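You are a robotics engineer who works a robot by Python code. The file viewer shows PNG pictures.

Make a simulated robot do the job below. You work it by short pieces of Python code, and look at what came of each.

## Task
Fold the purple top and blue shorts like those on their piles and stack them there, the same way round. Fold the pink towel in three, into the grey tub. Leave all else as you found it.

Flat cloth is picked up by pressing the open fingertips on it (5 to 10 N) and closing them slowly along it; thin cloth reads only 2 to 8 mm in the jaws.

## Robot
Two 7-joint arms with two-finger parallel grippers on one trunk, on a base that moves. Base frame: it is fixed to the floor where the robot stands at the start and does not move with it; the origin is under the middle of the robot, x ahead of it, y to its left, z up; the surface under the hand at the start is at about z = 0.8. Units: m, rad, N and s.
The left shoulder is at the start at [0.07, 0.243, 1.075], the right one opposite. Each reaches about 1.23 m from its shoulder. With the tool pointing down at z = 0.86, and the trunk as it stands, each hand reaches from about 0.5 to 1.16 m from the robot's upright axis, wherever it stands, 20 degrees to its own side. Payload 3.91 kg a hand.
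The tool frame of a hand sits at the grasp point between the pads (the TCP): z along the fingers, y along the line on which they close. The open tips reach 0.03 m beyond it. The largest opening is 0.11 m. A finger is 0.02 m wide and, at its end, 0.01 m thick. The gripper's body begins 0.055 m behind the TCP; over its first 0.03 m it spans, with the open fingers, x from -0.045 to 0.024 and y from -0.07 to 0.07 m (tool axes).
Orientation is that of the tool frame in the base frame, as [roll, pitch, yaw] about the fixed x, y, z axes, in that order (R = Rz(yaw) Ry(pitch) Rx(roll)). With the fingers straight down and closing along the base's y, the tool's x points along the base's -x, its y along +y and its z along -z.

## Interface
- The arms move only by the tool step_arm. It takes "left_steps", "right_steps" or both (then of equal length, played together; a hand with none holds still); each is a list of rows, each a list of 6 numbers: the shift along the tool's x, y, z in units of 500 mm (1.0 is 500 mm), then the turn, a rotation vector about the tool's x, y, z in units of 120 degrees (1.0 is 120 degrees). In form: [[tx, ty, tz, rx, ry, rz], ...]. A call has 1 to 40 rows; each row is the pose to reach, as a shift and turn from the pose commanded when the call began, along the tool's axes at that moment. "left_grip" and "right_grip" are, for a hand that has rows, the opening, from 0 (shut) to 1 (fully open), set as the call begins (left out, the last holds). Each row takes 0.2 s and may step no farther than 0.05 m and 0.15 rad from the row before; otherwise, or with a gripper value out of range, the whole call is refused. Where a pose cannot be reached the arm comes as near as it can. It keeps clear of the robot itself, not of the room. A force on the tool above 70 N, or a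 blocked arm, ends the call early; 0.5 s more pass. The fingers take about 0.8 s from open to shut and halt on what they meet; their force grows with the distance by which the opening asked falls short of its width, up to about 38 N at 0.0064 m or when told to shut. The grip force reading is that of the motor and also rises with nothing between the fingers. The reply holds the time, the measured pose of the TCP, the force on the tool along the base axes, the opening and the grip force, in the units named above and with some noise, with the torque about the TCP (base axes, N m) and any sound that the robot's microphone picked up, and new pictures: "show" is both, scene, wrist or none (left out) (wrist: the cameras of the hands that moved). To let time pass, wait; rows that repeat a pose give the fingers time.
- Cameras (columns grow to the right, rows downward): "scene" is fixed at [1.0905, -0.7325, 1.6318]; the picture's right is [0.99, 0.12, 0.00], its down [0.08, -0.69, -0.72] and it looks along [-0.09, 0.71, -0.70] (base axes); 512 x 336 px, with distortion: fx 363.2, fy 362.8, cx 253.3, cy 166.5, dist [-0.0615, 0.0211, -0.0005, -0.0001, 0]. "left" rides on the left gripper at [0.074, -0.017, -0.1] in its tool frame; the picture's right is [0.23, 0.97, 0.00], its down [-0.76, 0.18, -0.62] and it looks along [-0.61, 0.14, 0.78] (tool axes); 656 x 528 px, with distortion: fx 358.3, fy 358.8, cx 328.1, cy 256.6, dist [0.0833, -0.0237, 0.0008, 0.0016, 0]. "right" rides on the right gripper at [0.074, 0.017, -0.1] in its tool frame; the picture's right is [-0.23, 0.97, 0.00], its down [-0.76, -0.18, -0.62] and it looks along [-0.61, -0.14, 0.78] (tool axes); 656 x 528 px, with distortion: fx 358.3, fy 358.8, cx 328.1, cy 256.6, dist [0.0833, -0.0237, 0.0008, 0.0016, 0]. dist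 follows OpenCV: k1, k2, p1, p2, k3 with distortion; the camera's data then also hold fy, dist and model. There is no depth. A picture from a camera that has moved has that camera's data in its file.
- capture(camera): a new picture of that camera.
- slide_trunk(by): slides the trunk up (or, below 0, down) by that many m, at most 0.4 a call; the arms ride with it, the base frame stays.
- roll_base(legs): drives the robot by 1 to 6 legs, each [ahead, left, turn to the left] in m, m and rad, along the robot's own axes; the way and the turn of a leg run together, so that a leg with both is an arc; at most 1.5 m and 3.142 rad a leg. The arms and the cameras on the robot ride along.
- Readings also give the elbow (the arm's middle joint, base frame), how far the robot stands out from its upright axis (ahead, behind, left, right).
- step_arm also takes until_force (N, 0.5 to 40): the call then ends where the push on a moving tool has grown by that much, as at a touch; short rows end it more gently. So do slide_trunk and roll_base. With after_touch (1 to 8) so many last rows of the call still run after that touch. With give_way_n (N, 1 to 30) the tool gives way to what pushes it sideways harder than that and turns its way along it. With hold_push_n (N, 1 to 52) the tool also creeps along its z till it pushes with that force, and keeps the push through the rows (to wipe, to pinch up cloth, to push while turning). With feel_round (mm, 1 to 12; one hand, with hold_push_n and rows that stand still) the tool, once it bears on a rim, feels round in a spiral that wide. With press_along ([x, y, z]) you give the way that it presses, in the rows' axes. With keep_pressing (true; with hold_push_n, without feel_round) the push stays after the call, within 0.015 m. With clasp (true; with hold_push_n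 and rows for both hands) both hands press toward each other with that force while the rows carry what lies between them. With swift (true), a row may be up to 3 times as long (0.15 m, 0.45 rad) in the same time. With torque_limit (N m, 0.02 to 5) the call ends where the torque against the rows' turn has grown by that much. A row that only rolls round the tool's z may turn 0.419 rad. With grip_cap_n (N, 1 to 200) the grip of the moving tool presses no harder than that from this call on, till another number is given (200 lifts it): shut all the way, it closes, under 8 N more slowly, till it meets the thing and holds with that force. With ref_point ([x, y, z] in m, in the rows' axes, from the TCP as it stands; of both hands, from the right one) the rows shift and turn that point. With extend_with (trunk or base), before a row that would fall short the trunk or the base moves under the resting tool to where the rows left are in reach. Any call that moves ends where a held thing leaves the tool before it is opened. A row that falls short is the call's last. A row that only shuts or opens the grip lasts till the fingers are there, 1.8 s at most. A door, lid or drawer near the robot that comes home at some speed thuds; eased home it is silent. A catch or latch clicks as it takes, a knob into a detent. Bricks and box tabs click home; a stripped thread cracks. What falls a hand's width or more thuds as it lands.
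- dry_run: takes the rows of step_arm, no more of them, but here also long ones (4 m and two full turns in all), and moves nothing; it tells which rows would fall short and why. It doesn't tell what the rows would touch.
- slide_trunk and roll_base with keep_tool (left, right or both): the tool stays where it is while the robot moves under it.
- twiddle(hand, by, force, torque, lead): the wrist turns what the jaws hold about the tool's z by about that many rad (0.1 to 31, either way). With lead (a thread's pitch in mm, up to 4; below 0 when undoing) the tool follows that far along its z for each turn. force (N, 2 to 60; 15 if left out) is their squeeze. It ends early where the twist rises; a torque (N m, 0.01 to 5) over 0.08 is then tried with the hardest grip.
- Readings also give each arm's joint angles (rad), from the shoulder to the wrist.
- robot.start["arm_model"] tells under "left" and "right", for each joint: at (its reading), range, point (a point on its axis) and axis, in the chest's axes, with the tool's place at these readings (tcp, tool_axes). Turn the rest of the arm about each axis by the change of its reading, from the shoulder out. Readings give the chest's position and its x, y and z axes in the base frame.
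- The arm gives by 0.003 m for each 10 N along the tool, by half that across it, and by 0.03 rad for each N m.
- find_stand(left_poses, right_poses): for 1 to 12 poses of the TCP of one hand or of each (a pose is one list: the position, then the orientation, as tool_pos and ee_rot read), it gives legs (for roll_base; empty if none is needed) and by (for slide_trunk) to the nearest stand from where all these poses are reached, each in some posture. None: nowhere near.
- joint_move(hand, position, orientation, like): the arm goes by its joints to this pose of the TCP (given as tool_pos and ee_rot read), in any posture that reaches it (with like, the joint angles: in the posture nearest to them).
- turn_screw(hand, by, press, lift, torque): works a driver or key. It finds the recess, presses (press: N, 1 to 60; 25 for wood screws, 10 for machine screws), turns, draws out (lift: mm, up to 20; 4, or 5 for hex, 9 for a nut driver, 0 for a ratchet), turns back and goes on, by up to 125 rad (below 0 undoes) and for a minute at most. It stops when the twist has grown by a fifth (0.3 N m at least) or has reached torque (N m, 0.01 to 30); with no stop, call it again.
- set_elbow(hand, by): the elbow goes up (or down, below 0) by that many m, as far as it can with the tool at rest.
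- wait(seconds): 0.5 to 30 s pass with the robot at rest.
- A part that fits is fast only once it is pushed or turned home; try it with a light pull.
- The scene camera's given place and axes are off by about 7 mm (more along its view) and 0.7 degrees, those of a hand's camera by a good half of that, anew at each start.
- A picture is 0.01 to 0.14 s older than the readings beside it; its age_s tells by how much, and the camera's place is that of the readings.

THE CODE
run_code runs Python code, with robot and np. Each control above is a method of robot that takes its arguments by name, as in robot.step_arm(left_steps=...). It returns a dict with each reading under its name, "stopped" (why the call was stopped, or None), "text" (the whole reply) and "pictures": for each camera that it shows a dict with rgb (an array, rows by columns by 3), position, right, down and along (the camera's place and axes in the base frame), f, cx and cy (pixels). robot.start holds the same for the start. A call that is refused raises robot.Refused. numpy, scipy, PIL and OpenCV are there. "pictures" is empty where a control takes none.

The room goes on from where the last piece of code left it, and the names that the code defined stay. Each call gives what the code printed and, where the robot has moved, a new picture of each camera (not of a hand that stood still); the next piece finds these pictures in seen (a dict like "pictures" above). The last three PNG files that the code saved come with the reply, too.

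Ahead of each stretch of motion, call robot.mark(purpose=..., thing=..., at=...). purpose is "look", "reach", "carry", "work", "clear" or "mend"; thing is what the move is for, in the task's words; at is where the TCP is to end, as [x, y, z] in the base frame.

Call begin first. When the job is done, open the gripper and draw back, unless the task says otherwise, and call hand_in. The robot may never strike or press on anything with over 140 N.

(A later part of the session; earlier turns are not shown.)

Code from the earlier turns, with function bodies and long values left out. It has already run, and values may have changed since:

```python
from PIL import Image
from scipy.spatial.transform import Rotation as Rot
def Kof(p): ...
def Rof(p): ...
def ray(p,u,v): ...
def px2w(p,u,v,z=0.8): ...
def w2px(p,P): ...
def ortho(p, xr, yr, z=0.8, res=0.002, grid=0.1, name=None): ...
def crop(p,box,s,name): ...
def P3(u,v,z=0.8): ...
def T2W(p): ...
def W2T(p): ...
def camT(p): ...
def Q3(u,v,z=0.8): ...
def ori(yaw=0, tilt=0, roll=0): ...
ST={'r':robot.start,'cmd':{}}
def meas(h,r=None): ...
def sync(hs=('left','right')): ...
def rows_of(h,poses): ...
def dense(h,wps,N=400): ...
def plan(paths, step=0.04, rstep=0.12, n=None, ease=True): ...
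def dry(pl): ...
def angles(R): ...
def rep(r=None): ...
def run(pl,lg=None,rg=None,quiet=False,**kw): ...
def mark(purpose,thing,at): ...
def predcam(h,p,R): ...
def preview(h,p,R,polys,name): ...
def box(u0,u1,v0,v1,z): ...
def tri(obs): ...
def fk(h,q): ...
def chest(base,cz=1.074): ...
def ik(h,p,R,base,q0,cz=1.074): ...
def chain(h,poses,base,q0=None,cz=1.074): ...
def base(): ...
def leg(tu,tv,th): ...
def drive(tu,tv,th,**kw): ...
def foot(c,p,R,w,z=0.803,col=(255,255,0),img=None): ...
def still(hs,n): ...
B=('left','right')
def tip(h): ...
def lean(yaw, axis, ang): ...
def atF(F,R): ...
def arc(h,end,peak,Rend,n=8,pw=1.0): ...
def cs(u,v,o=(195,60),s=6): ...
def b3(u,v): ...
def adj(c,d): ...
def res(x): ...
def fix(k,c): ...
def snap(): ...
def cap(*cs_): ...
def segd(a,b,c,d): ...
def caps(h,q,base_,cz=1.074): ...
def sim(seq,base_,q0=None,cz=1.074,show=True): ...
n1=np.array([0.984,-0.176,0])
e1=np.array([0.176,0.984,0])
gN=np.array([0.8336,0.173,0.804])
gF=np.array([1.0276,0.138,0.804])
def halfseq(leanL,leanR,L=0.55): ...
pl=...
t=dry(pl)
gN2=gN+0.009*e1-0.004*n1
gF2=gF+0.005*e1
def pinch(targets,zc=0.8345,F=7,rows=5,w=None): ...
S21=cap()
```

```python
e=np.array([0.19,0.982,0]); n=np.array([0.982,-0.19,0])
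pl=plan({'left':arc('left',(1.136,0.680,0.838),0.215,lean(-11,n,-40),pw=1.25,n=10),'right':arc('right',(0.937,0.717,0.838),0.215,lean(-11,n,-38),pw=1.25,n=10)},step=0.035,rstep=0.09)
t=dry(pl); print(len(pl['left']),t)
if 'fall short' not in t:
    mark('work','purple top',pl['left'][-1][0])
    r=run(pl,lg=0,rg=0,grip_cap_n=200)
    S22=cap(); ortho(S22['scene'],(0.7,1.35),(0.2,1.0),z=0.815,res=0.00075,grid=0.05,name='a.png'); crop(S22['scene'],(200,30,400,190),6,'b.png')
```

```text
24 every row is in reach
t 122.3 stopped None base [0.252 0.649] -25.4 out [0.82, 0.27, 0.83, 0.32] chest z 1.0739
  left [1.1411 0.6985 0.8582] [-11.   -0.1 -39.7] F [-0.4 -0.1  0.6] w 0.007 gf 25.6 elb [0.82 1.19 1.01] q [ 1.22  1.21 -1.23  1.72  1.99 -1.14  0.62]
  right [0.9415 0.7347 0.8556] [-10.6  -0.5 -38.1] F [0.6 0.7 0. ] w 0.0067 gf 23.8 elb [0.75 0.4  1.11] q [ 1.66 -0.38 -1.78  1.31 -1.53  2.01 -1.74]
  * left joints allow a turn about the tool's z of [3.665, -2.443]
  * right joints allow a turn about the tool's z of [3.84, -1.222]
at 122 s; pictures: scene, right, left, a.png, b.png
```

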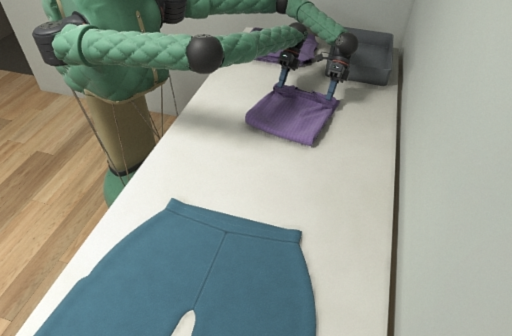

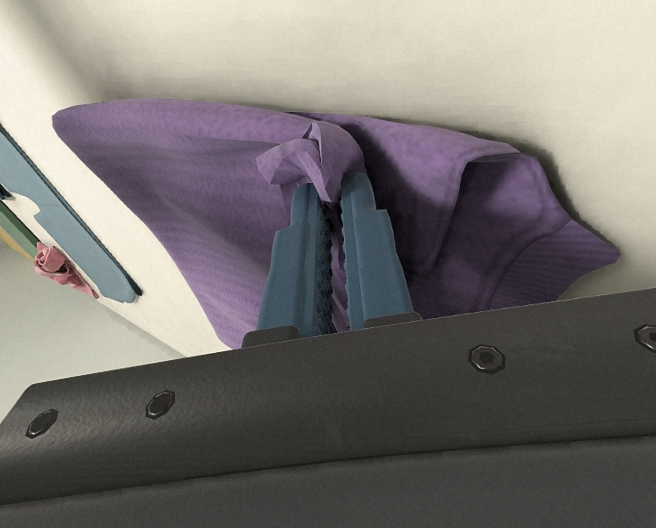

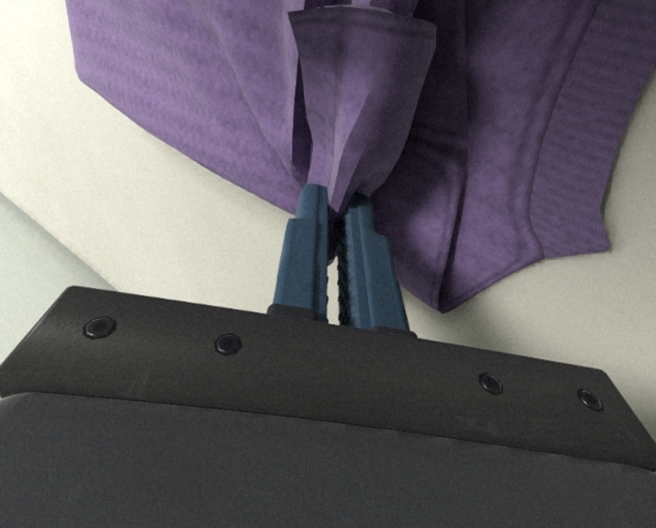

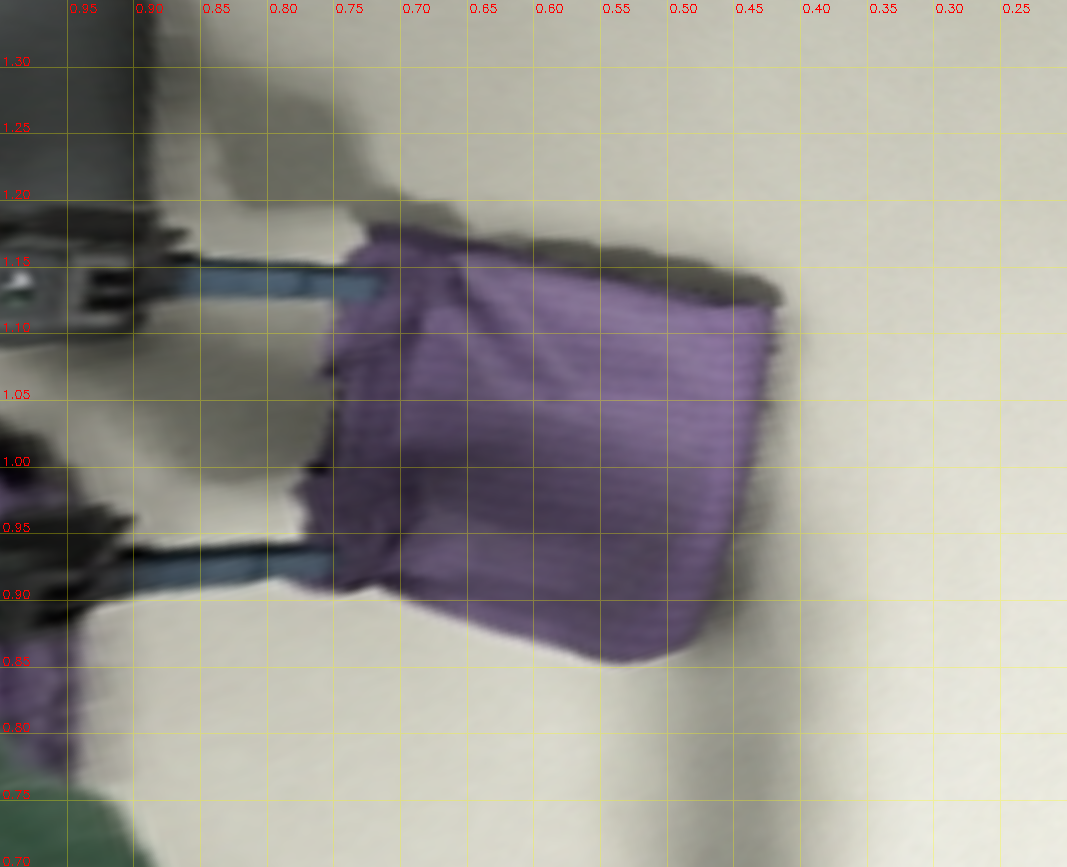

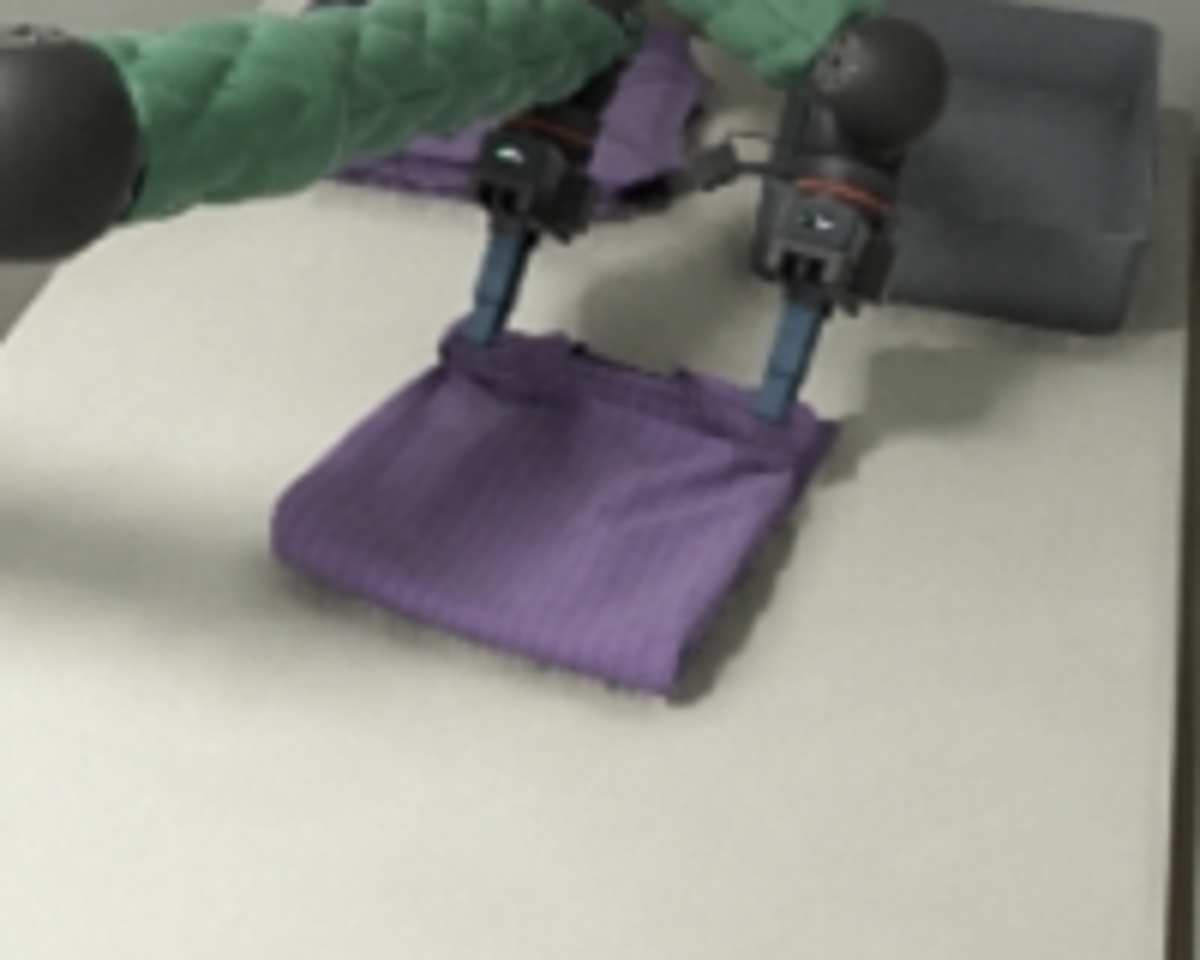

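```python
pl={}
for h in B:
    p,R=ST['cmd'][h]; pl[h]=[]
    for a,z,b in [(0,0.004,0),(0.001,0.009,0),(0.010,0.010,1),(0.022,0.010,3),(0.036,0.011,5),(0.048,0.018,7),(0.052,0.04,11),(0.048,0.065,16)]:
        F=p+0.03*R[:,2]+e*a+np.array([0,0,z]); pl[h].append(atF(F,Rot.from_rotvec(n*np.radians(b)).as_matrix()@R))
print(dry(pl))
mark('clear','purple top',pl['left'][-1][0])
r=run(pl,lg=0.27,rg=0.27)
S23=cap(); ortho(S23['scene'],(0.7,1.35),(0.2,1.0),z=0.815,res=0.00075,grid=0.05,name='a.png'); crop(S23['scene'],(200,30,400,190),6,'b.png')
crop(S22['right'],(0,180,160,330),7,'c.png')
```

```text
right hand would fall short: row 6 (row 6: joint 2, 6 at its end (1 is at the shoulder); short by 0.015 m and 0.035 rad; another posture of the arm reaches the last pose; with extend_with the robot looks for a place from which the rows are in reach)
t 124.0 stopped None base [0.252 0.649] -25.4 out [0.81, 0.27, 0.84, 0.32] chest z 1.0738
  left [1.1497 0.7425 0.8786] [-10.8  -0.3 -33.1] F [-0.1 -0.1  0.1] w 0.03 gf 0.1 elb [0.82 1.2  1.02] q [ 1.26  1.24 -1.23  1.71  1.93 -1.26  0.64]
  right [0.9467 0.7656 0.8685] [-10.7  -0.1 -33.1] F [ 0.7  0.7 -0.2] w 0.0297 gf 0.1 elb [0.75 0.41 1.1 ] q [ 1.62 -0.4  -1.69  1.28 -1.58  2.01 -1.74]
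  * right hand out of reach, approached as far as the arm can row 6 (row 6: joint 2, 6 at its end (1 is at the shoulder); short by 0.015 m and 0.035 rad)
  * left joints allow a turn about the tool's z of [3.665, -2.443]
  * right joints allow a turn about the tool's z of [4.712, -1.222]
at 124 s; pictures: scene, right, left, a.png, b.png, c.png
```

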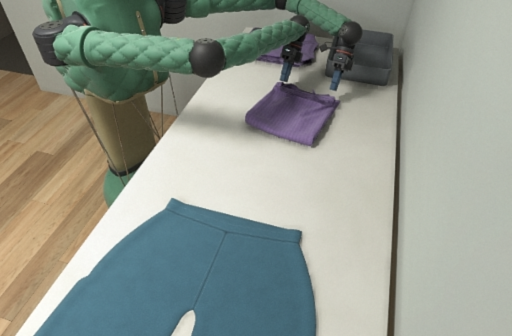

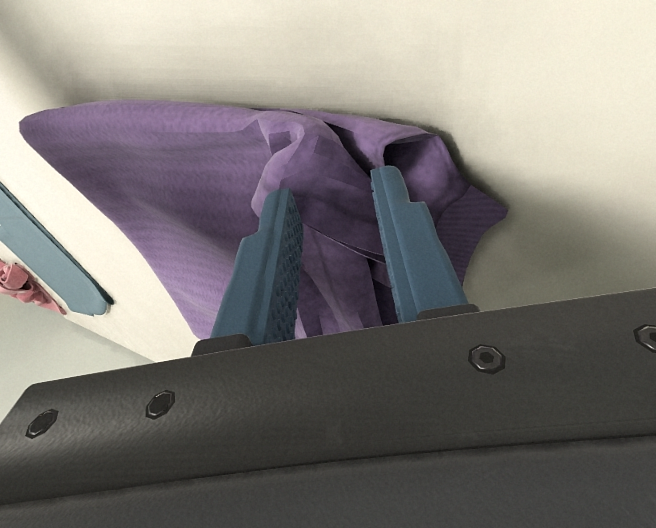

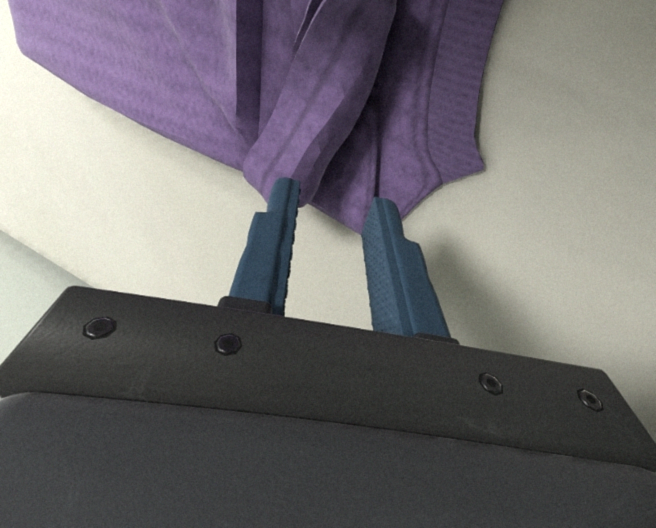

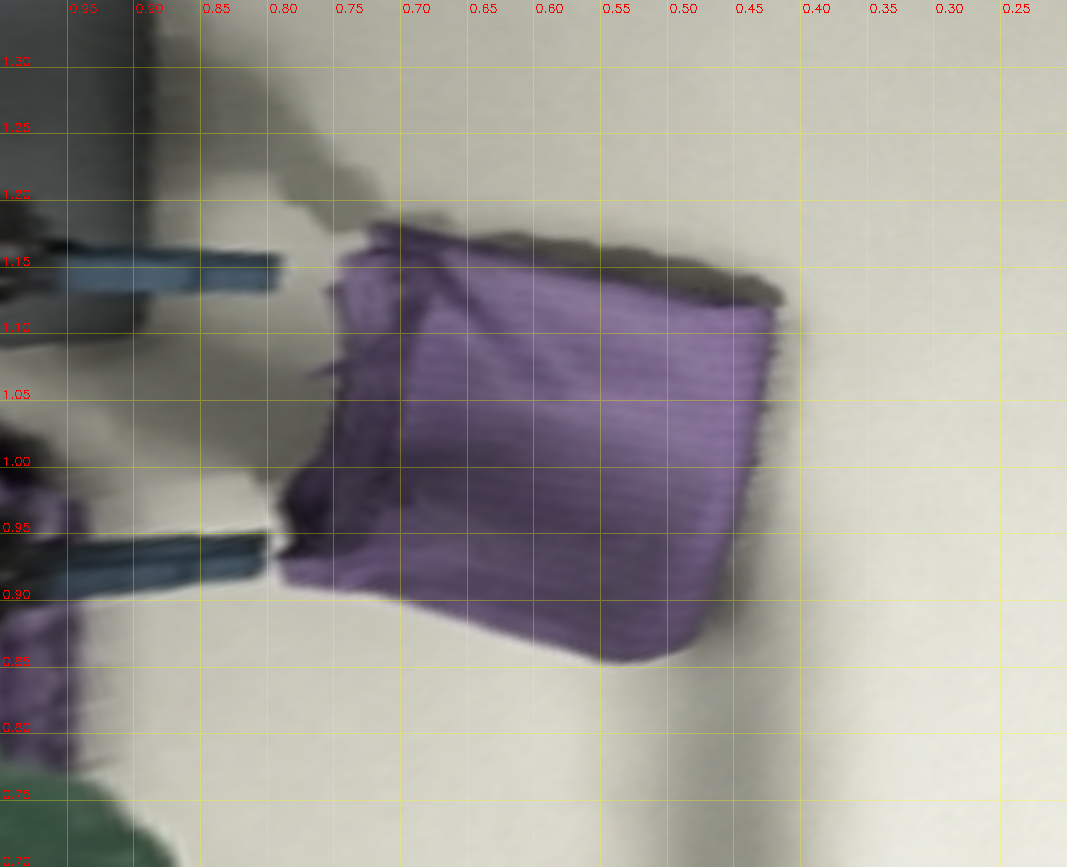

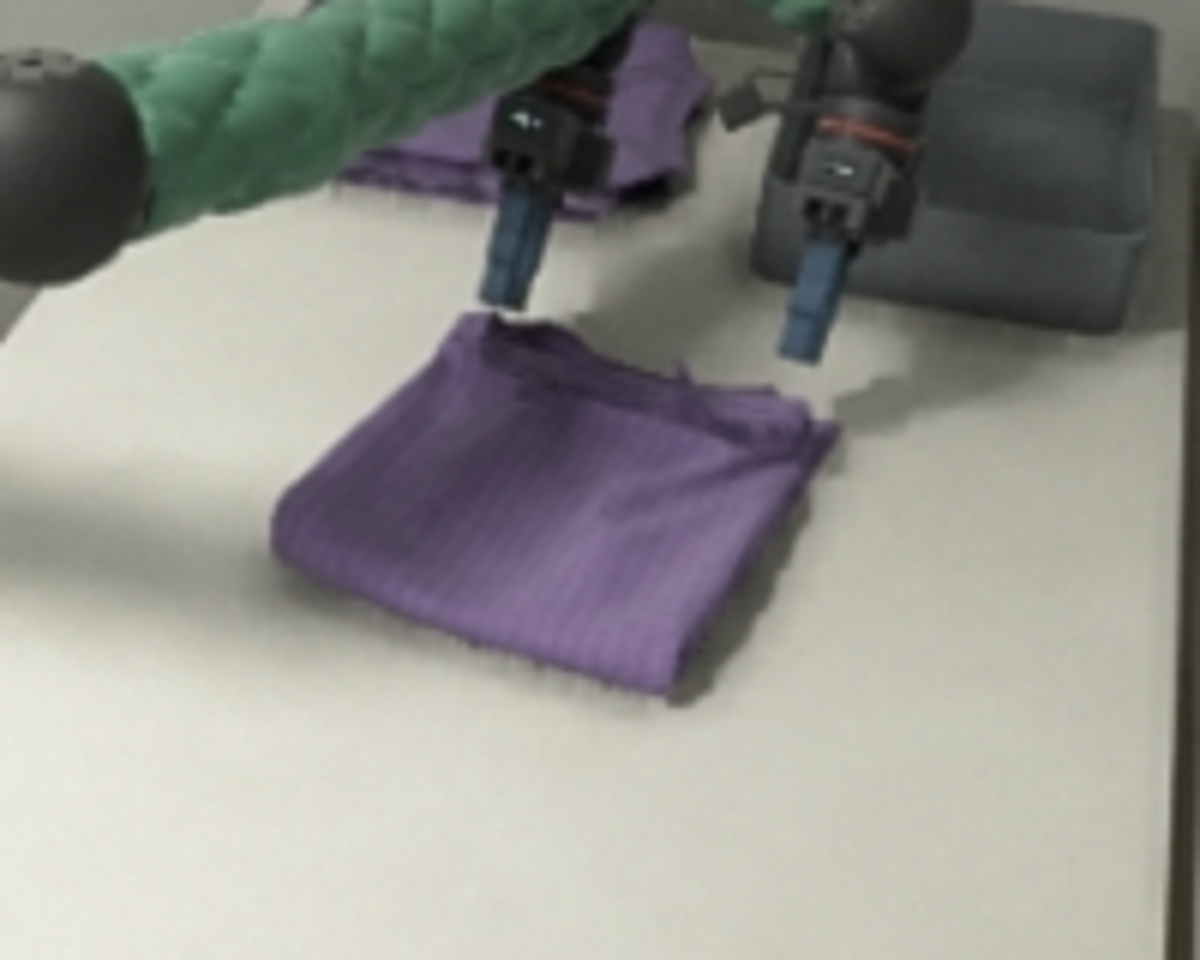

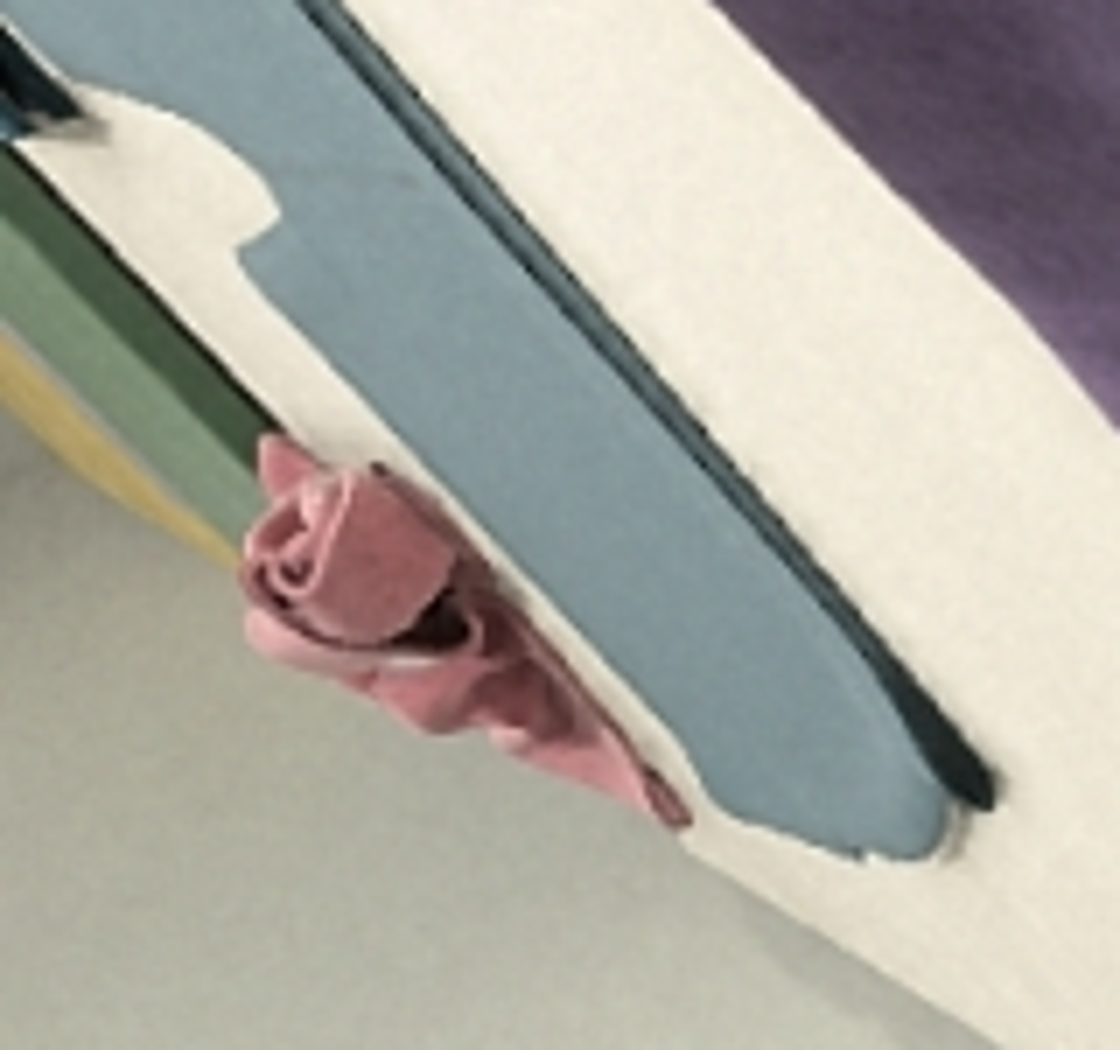

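```python
crop(S23['left'],(180,0,500,260),4,'a.png'); crop(S23['right'],(200,80,520,340),4,'b.png'); crop(S23['scene'],(260,75,345,115),15,'c.png')
print('curl far corner',tri([(S23['left'],243,171),(S23['scene'],*cs(808,402,(200,30)))]))
print('fold far corner',tri([(S23['left'],16,50),(S23['scene'],*cs(672,690,(200,30)))]))
print('shoulder far',tri([(S23['left'],362,235),(S23['scene'],*cs(840,425,(200,30)))]))
print('fold near corner',tri([(S23['right'],20,122),(S22['right'],53,118)]))
```

```text
curl far corner (array([1.15319997, 0.67675781, 0.85406597]), [0.0083, 0.0083])
fold far corner (array([1.1225009 , 0.41808536, 0.82224662]), [0.0001, 0.0001])
shoulder far (array([1.18153333, 0.72427381, 0.81240706]), [0.0015, 0.0015])
fold near corner (array([0.8638665 , 0.51383677, 0.84997001]), [0.0002, 0.0002])
at 124 s; pictures: a.png, b.png, c.png
```

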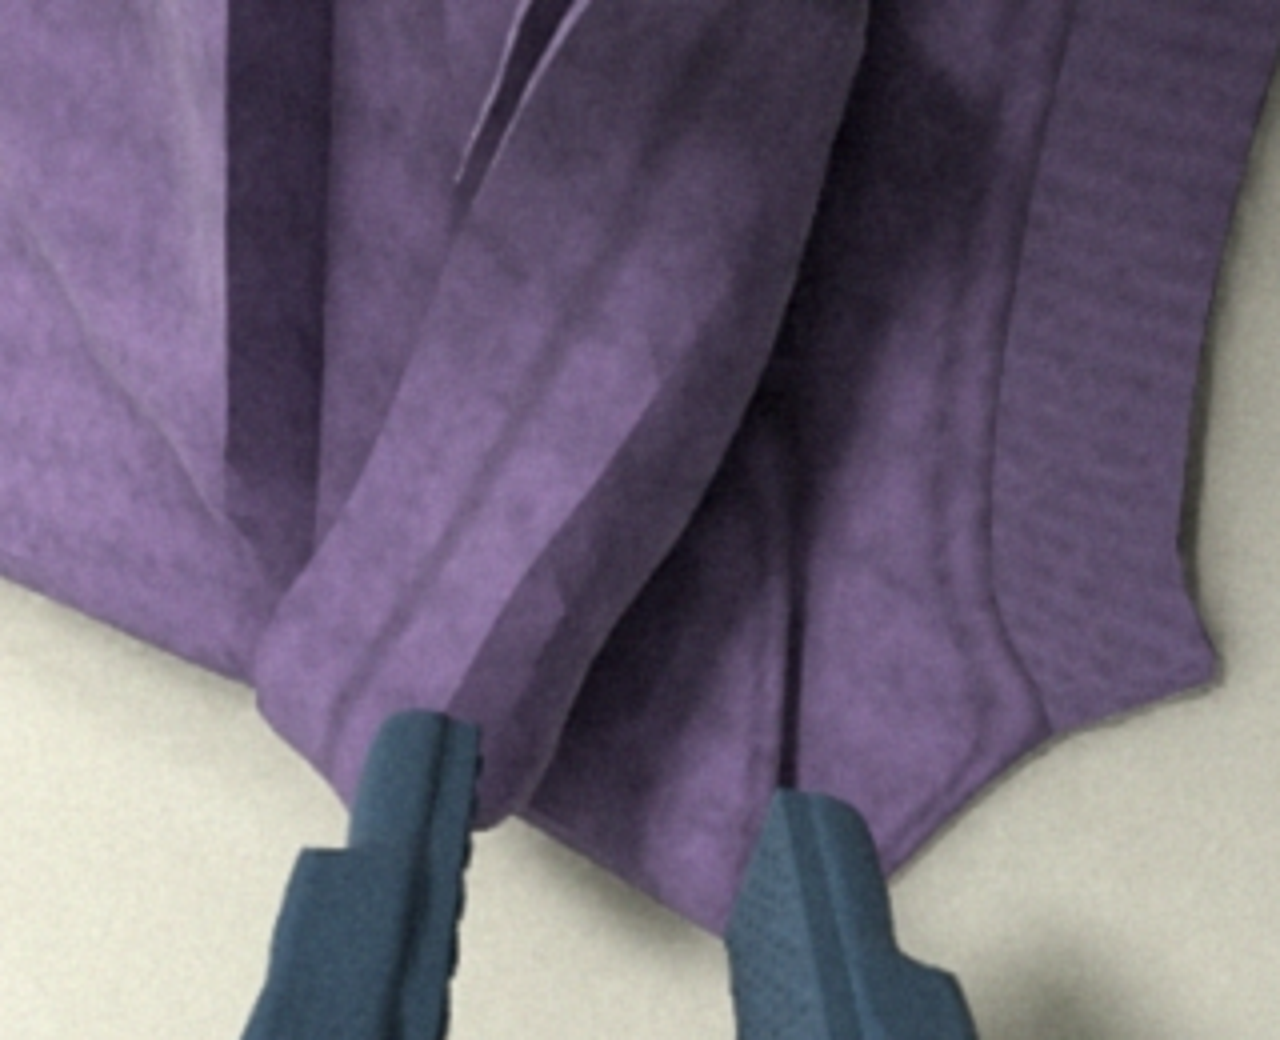

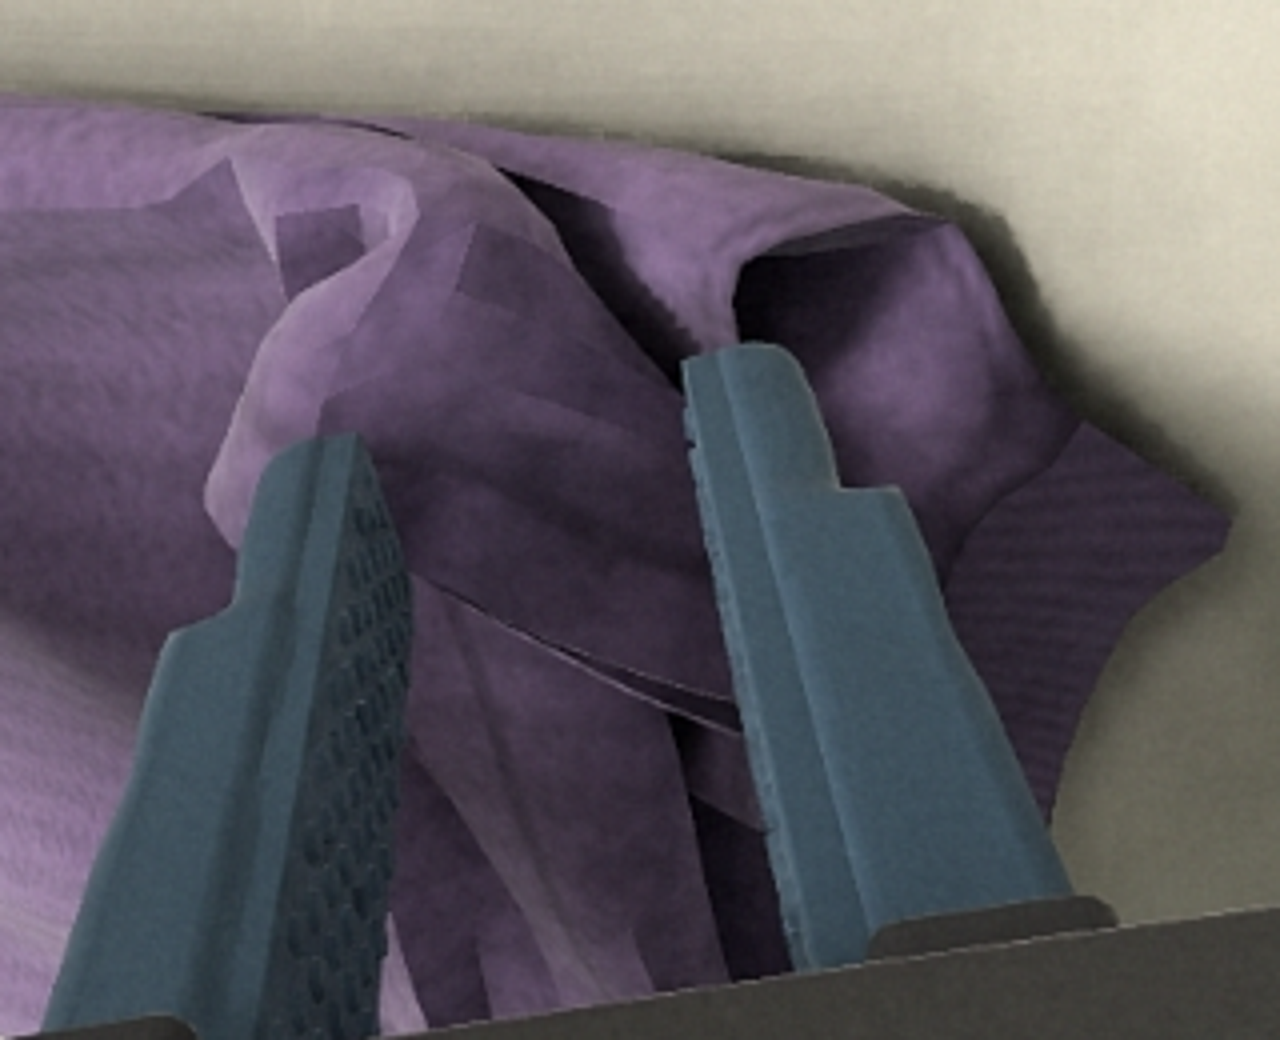

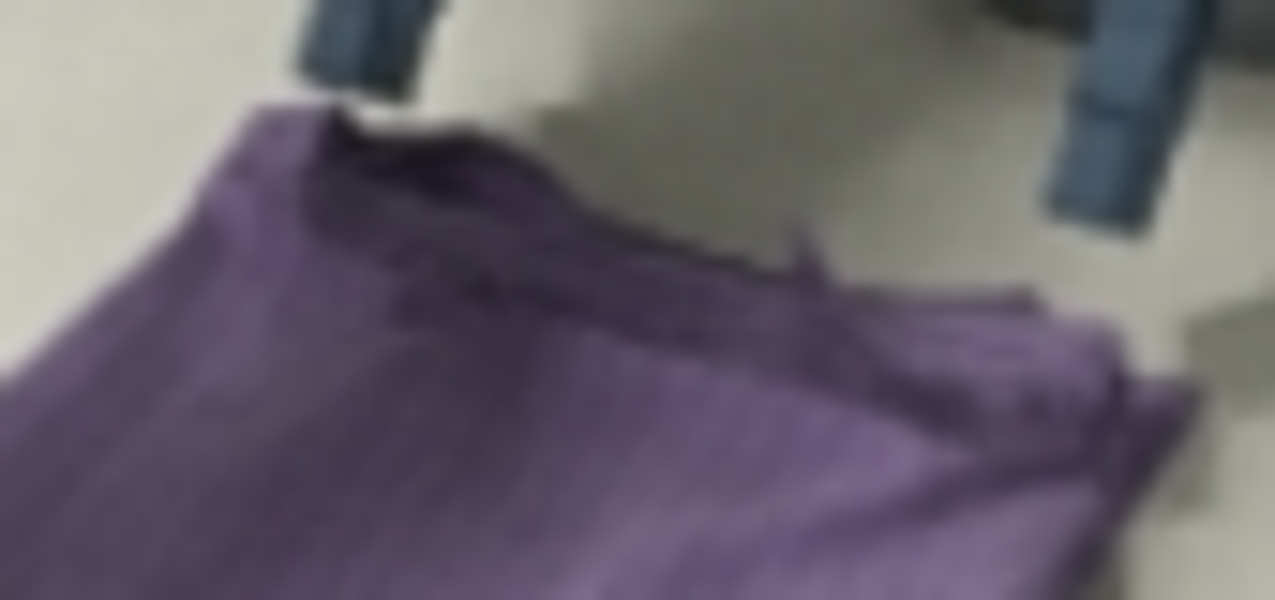

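```python
for z in(0.83,0.845,0.86):
    print(z,'L edge',[px2w(S23['left'],180+u/4,v/4,z)[:2].round(3).tolist() for u,v in((258,680),(380,430),(460,180),(525,0))],'front',[px2w(S23['left'],180+u/4,v/4,z)[:2].round(3).tolist() for u,v in((520,810),(700,500),(865,30))])
    print(z,'R edge',[px2w(S23['right'],200+u/4,80+v/4,z)[:2].round(3).tolist() for u,v in((232,160),(205,495),(410,575),(735,730))],'front',[px2w(S23['right'],200+u/4,80+v/4,z)[:2].round(3).tolist() for u,v in((500,170),(680,390),(720,960))])
    print(z,'S top',[px2w(S23['scene'],*cs(u,v,(260,75),15),z)[:2].round(3).tolist() for u,v in((260,110),(340,108),(480,130),(800,225),(1110,325))])
print('near curl corner',tri([(S23['right'],200+232/4,80+160/4),(S23['scene'],*cs(215,200,(260,75),15))]))
print('near curl top',tri([(S23['right'],200+205/4,80+495/4),(S23['scene'],*cs(340,108,(260,75),15))]))
```

```text
0.83 L edge [[1.155, 0.655], [1.119, 0.677], [1.093, 0.689], [1.078, 0.696]] front [[1.162, 0.7], [1.119, 0.721], [1.079, 0.732]]
0.83 R edge [[0.909, 0.715], [0.95, 0.678], [0.964, 0.711], [0.987, 0.753]] front [[0.917, 0.75], [0.942, 0.762], [1.031, 0.735]]
0.83 S top [[0.917, 0.76], [0.938, 0.768], [0.978, 0.768], [1.07, 0.745], [1.157, 0.721]]
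0.845 L edge [[1.148, 0.669], [1.116, 0.69], [1.092, 0.7], [1.078, 0.707]] front [[1.154, 0.71], [1.116, 0.729], [1.079, 0.739]]
0.845 R edge [[0.906, 0.732], [0.942, 0.7], [0.954, 0.729], [0.974, 0.765]] front [[0.913, 0.763], [0.935, 0.773], [1.013, 0.749]]
0.845 S top [[0.923, 0.736], [0.943, 0.743], [0.982, 0.743], [1.073, 0.721], [1.157, 0.698]]
0.86 L edge [[1.141, 0.684], [1.112, 0.702], [1.091, 0.711], [1.079, 0.717]] front [[1.146, 0.72], [1.112, 0.737], [1.08, 0.746]]
0.86 R edge [[0.904, 0.75], [0.934, 0.722], [0.944, 0.746], [0.961, 0.777]] front [[0.91, 0.776], [0.928, 0.784], [0.994, 0.764]]
0.86 S top [[0.928, 0.712], [0.948, 0.719], [0.986, 0.719], [1.075, 0.698], [1.158, 0.674]]
near curl corner (array([0.91261696, 0.71432031, 0.8285186 ]), [0.0035, 0.0035])
near curl top (array([0.94138362, 0.71975863, 0.85778121]), [0.0065, 0.0065])
at 124 s; pictures: none, as the robot has not moved
```

```python
Rv=ori(-11)
mark('mend','purple top',(1.13,0.675,0.842))
pl=plan({'left':[((1.14,0.71,0.915),lean(-11,n,-15)),((1.127,0.652,0.905),Rv),((1.125,0.646,0.846),Rv)],'right':[((0.938,0.74,0.918),lean(-11,n,-15)),((0.932,0.688,0.91),Rv),((0.931,0.683,0.846),Rv)]},step=0.03)
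t=dry(pl); print(len(pl['left']),t)
if 'fall short' not in t:
    r=run(pl,lg=0,rg=0,quiet=True)
    r=run(still(B,6),hold_push_n=3)
    S24=cap('scene'); crop(S24['scene'],(200,30,400,190),6,'b.png')
```

```text
9 every row is in reach
t 128.0 stopped None base [0.252 0.649] -25.4 out [0.85, 0.27, 0.77, 0.31] chest z 1.0729
  left [1.1249 0.6462 0.842 ] [-11.   0.  -0.] F [-0.1 -0.3  1.4] w 0.0 gf 29.7 elb [0.89 1.1  1.03] q [ 1.41  1.   -1.42  1.76  1.48 -1.6   1.  ]
  right [0.9302 0.6835 0.8412] [-11.    0.2  -0.2] F [ 0.6 -0.1  1.2] w 0.0 gf 29.3 elb [0.72 0.22 1.07] q [ 1.57 -0.04 -1.63  1.64 -1.59  1.51 -1.7 ]
  * left_mean force [-0.3, -0.31, 1.0]
  * right_mean force [0.15, -0.05, 0.68]
  * left joints allow a turn about the tool's z of [3.84, -1.92]
  * right joints allow a turn about the tool's z of [4.712, -1.222]
at 128 s; pictures: scene, right, left, b.png
```

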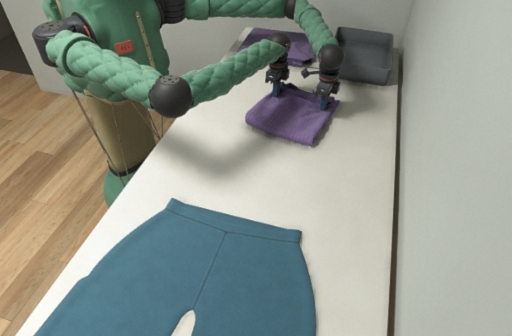

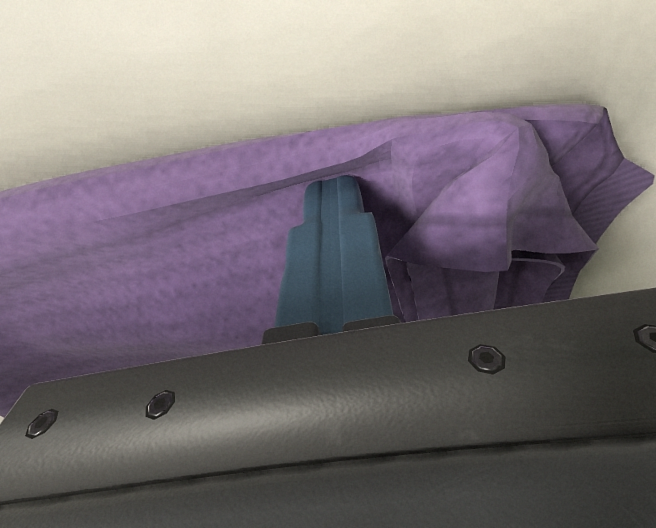

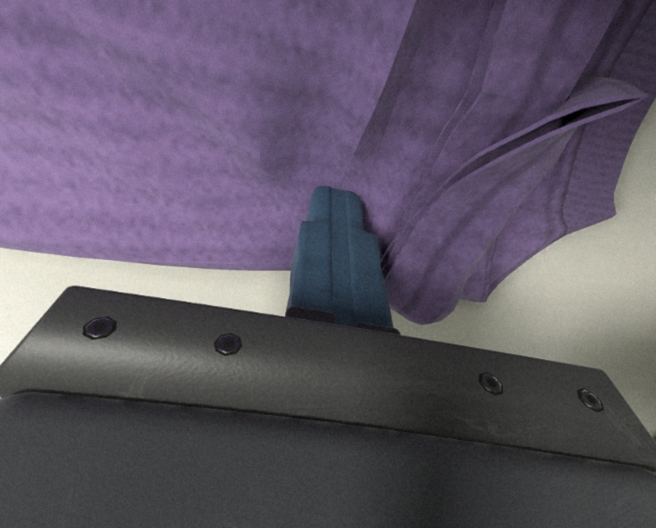

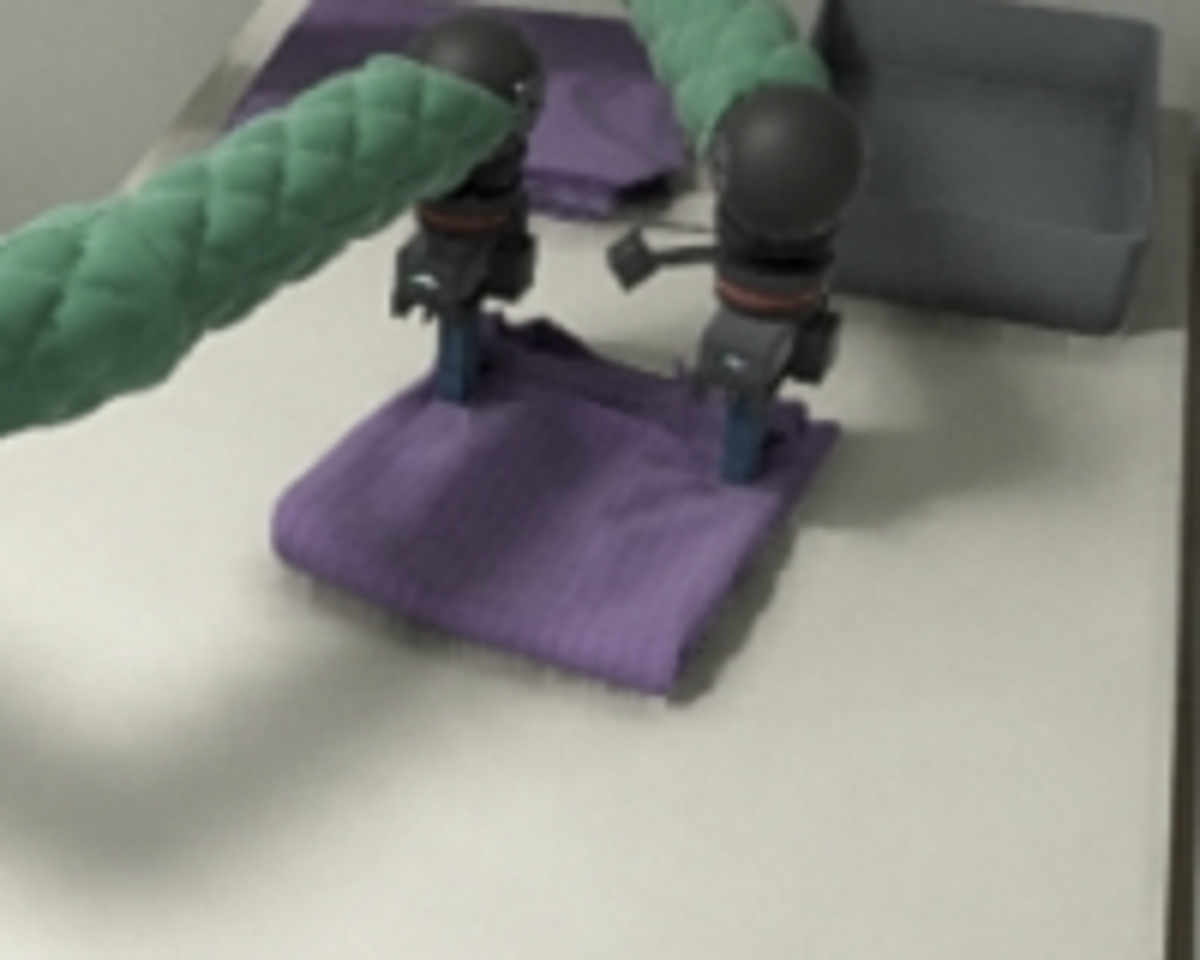

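```python
pl={h:[(ST['cmd'][h][0]+e*a,ST['cmd'][h][1]) for a in(0.002,0.008,0.016,0.024,0.030,0.033)] for h in B}
r=run(pl,lg=1,rg=1)
S25=cap(); crop(S25['scene'],(200,30,400,190),6,'b.png')
```

```text
t 129.5 stopped None base [0.252 0.649] -25.4 out [0.84, 0.27, 0.79, 0.31] chest z 1.0729
  left [1.1312 0.6781 0.8423] [-10.9   0.3  -0.2] F [-1.2 -1.4  3.5] w 0.1098 gf 0.0 elb [0.88 1.12 1.03] q [ 1.4   1.05 -1.41  1.76  1.48 -1.59  0.96]
  right [0.9373 0.7157 0.8409] [-11.   -0.3  -0.1] F [ 0.6 -0.6  1.9] w 0.11 gf 0.1 elb [0.73 0.25 1.07] q [ 1.56 -0.1  -1.63  1.58 -1.58  1.51 -1.7 ]
  * left joints allow a turn about the tool's z of [3.84, -2.094]
  * right joints allow a turn about the tool's z of [4.712, -1.222]
at 130 s; pictures: scene, right, left, b.png
```

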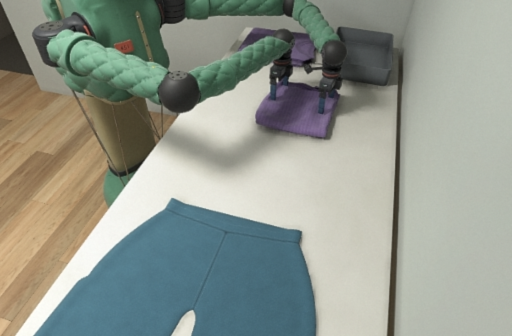

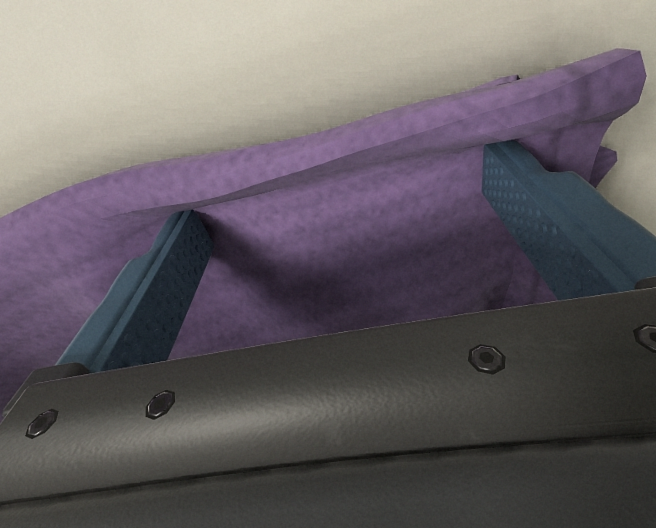

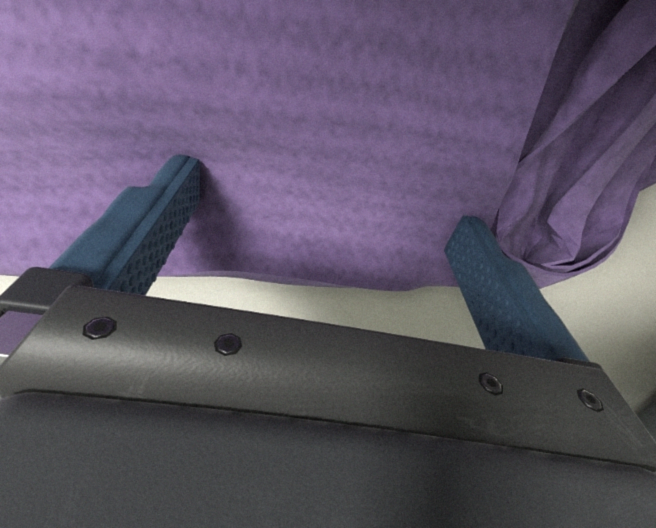

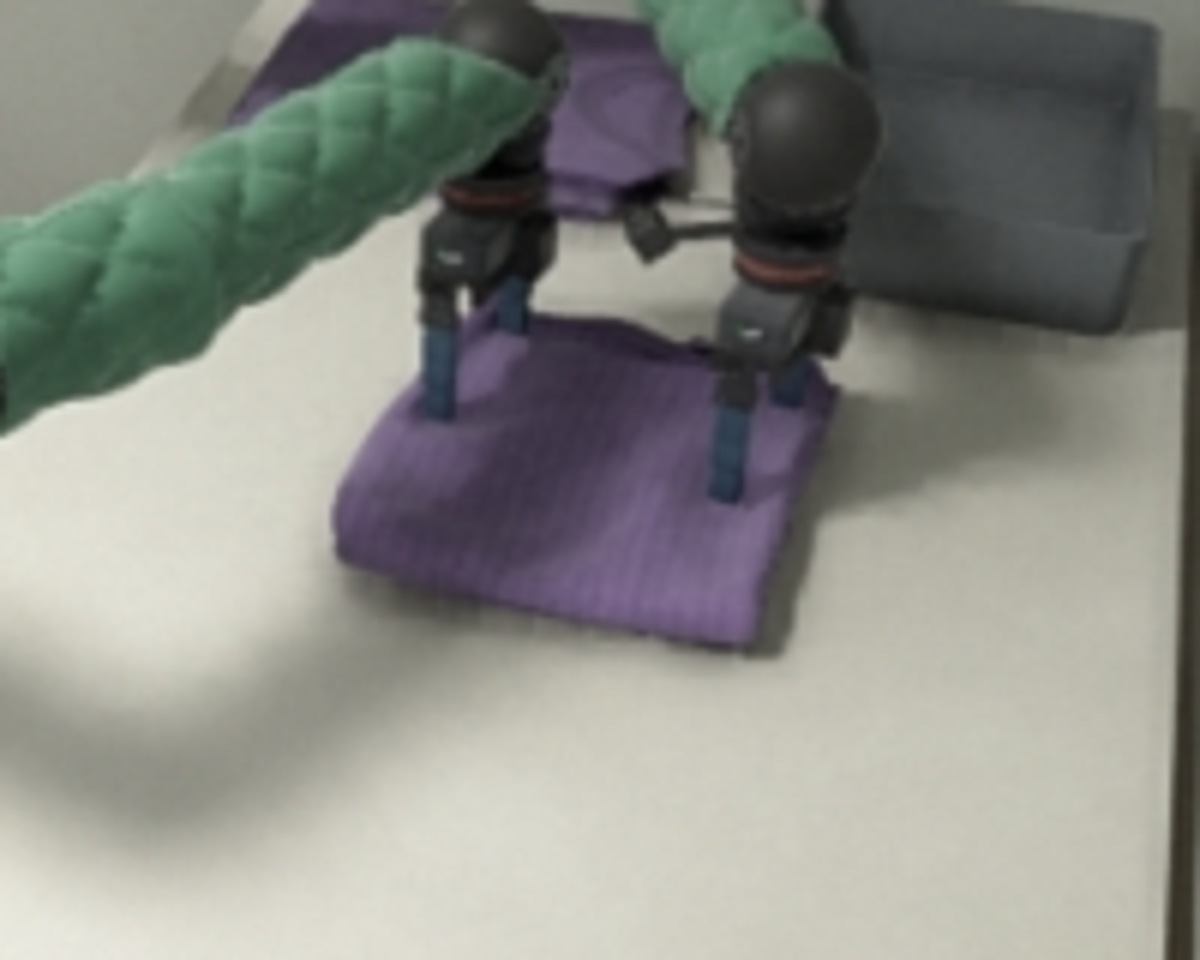

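```python
pl=plan({h:[(ST['cmd'][h][0]+[0,0,0.03],ST['cmd'][h][1]),(ST['cmd'][h][0]+[-0.005,-0.01,0.085],ori(-5))] for h in B},step=0.03)
mark('clear','purple top',pl['left'][-1][0])
r=run(pl)
S26=cap(); crop(S26['scene'],(230,50,370,160),9,'b.png'); ortho(S26['scene'],(0.75,1.3),(0.35,0.95),z=0.818,res=0.0006,grid=0.05,name='a.png')
```

```text
t 131.9 stopped None base [0.252 0.649] -25.4 out [0.84, 0.27, 0.78, 0.31] chest z 1.0705
  left [1.1252 0.6682 0.9268] [-5.2  0.1  0.1] F [-0.1 -0.2  0.2] w 0.11 gf 0.1 elb [0.89 1.11 1.06] q [ 1.51  1.04 -1.38  1.77  1.55 -1.7   1.08]
  right [0.9323 0.7057 0.9252] [-5.3 -0.2  0.1] F [0.2 0.2 0.5] w 0.11 gf 0.0 elb [0.73 0.24 1.11] q [ 1.64 -0.08 -1.54  1.61 -1.5   1.58 -1.8 ]
  * left joints allow a turn about the tool's z of [4.014, -1.92]
  * right joints allow a turn about the tool's z of [4.887, -1.047]
at 132 s; pictures: scene, right, left, b.png, a.png
```

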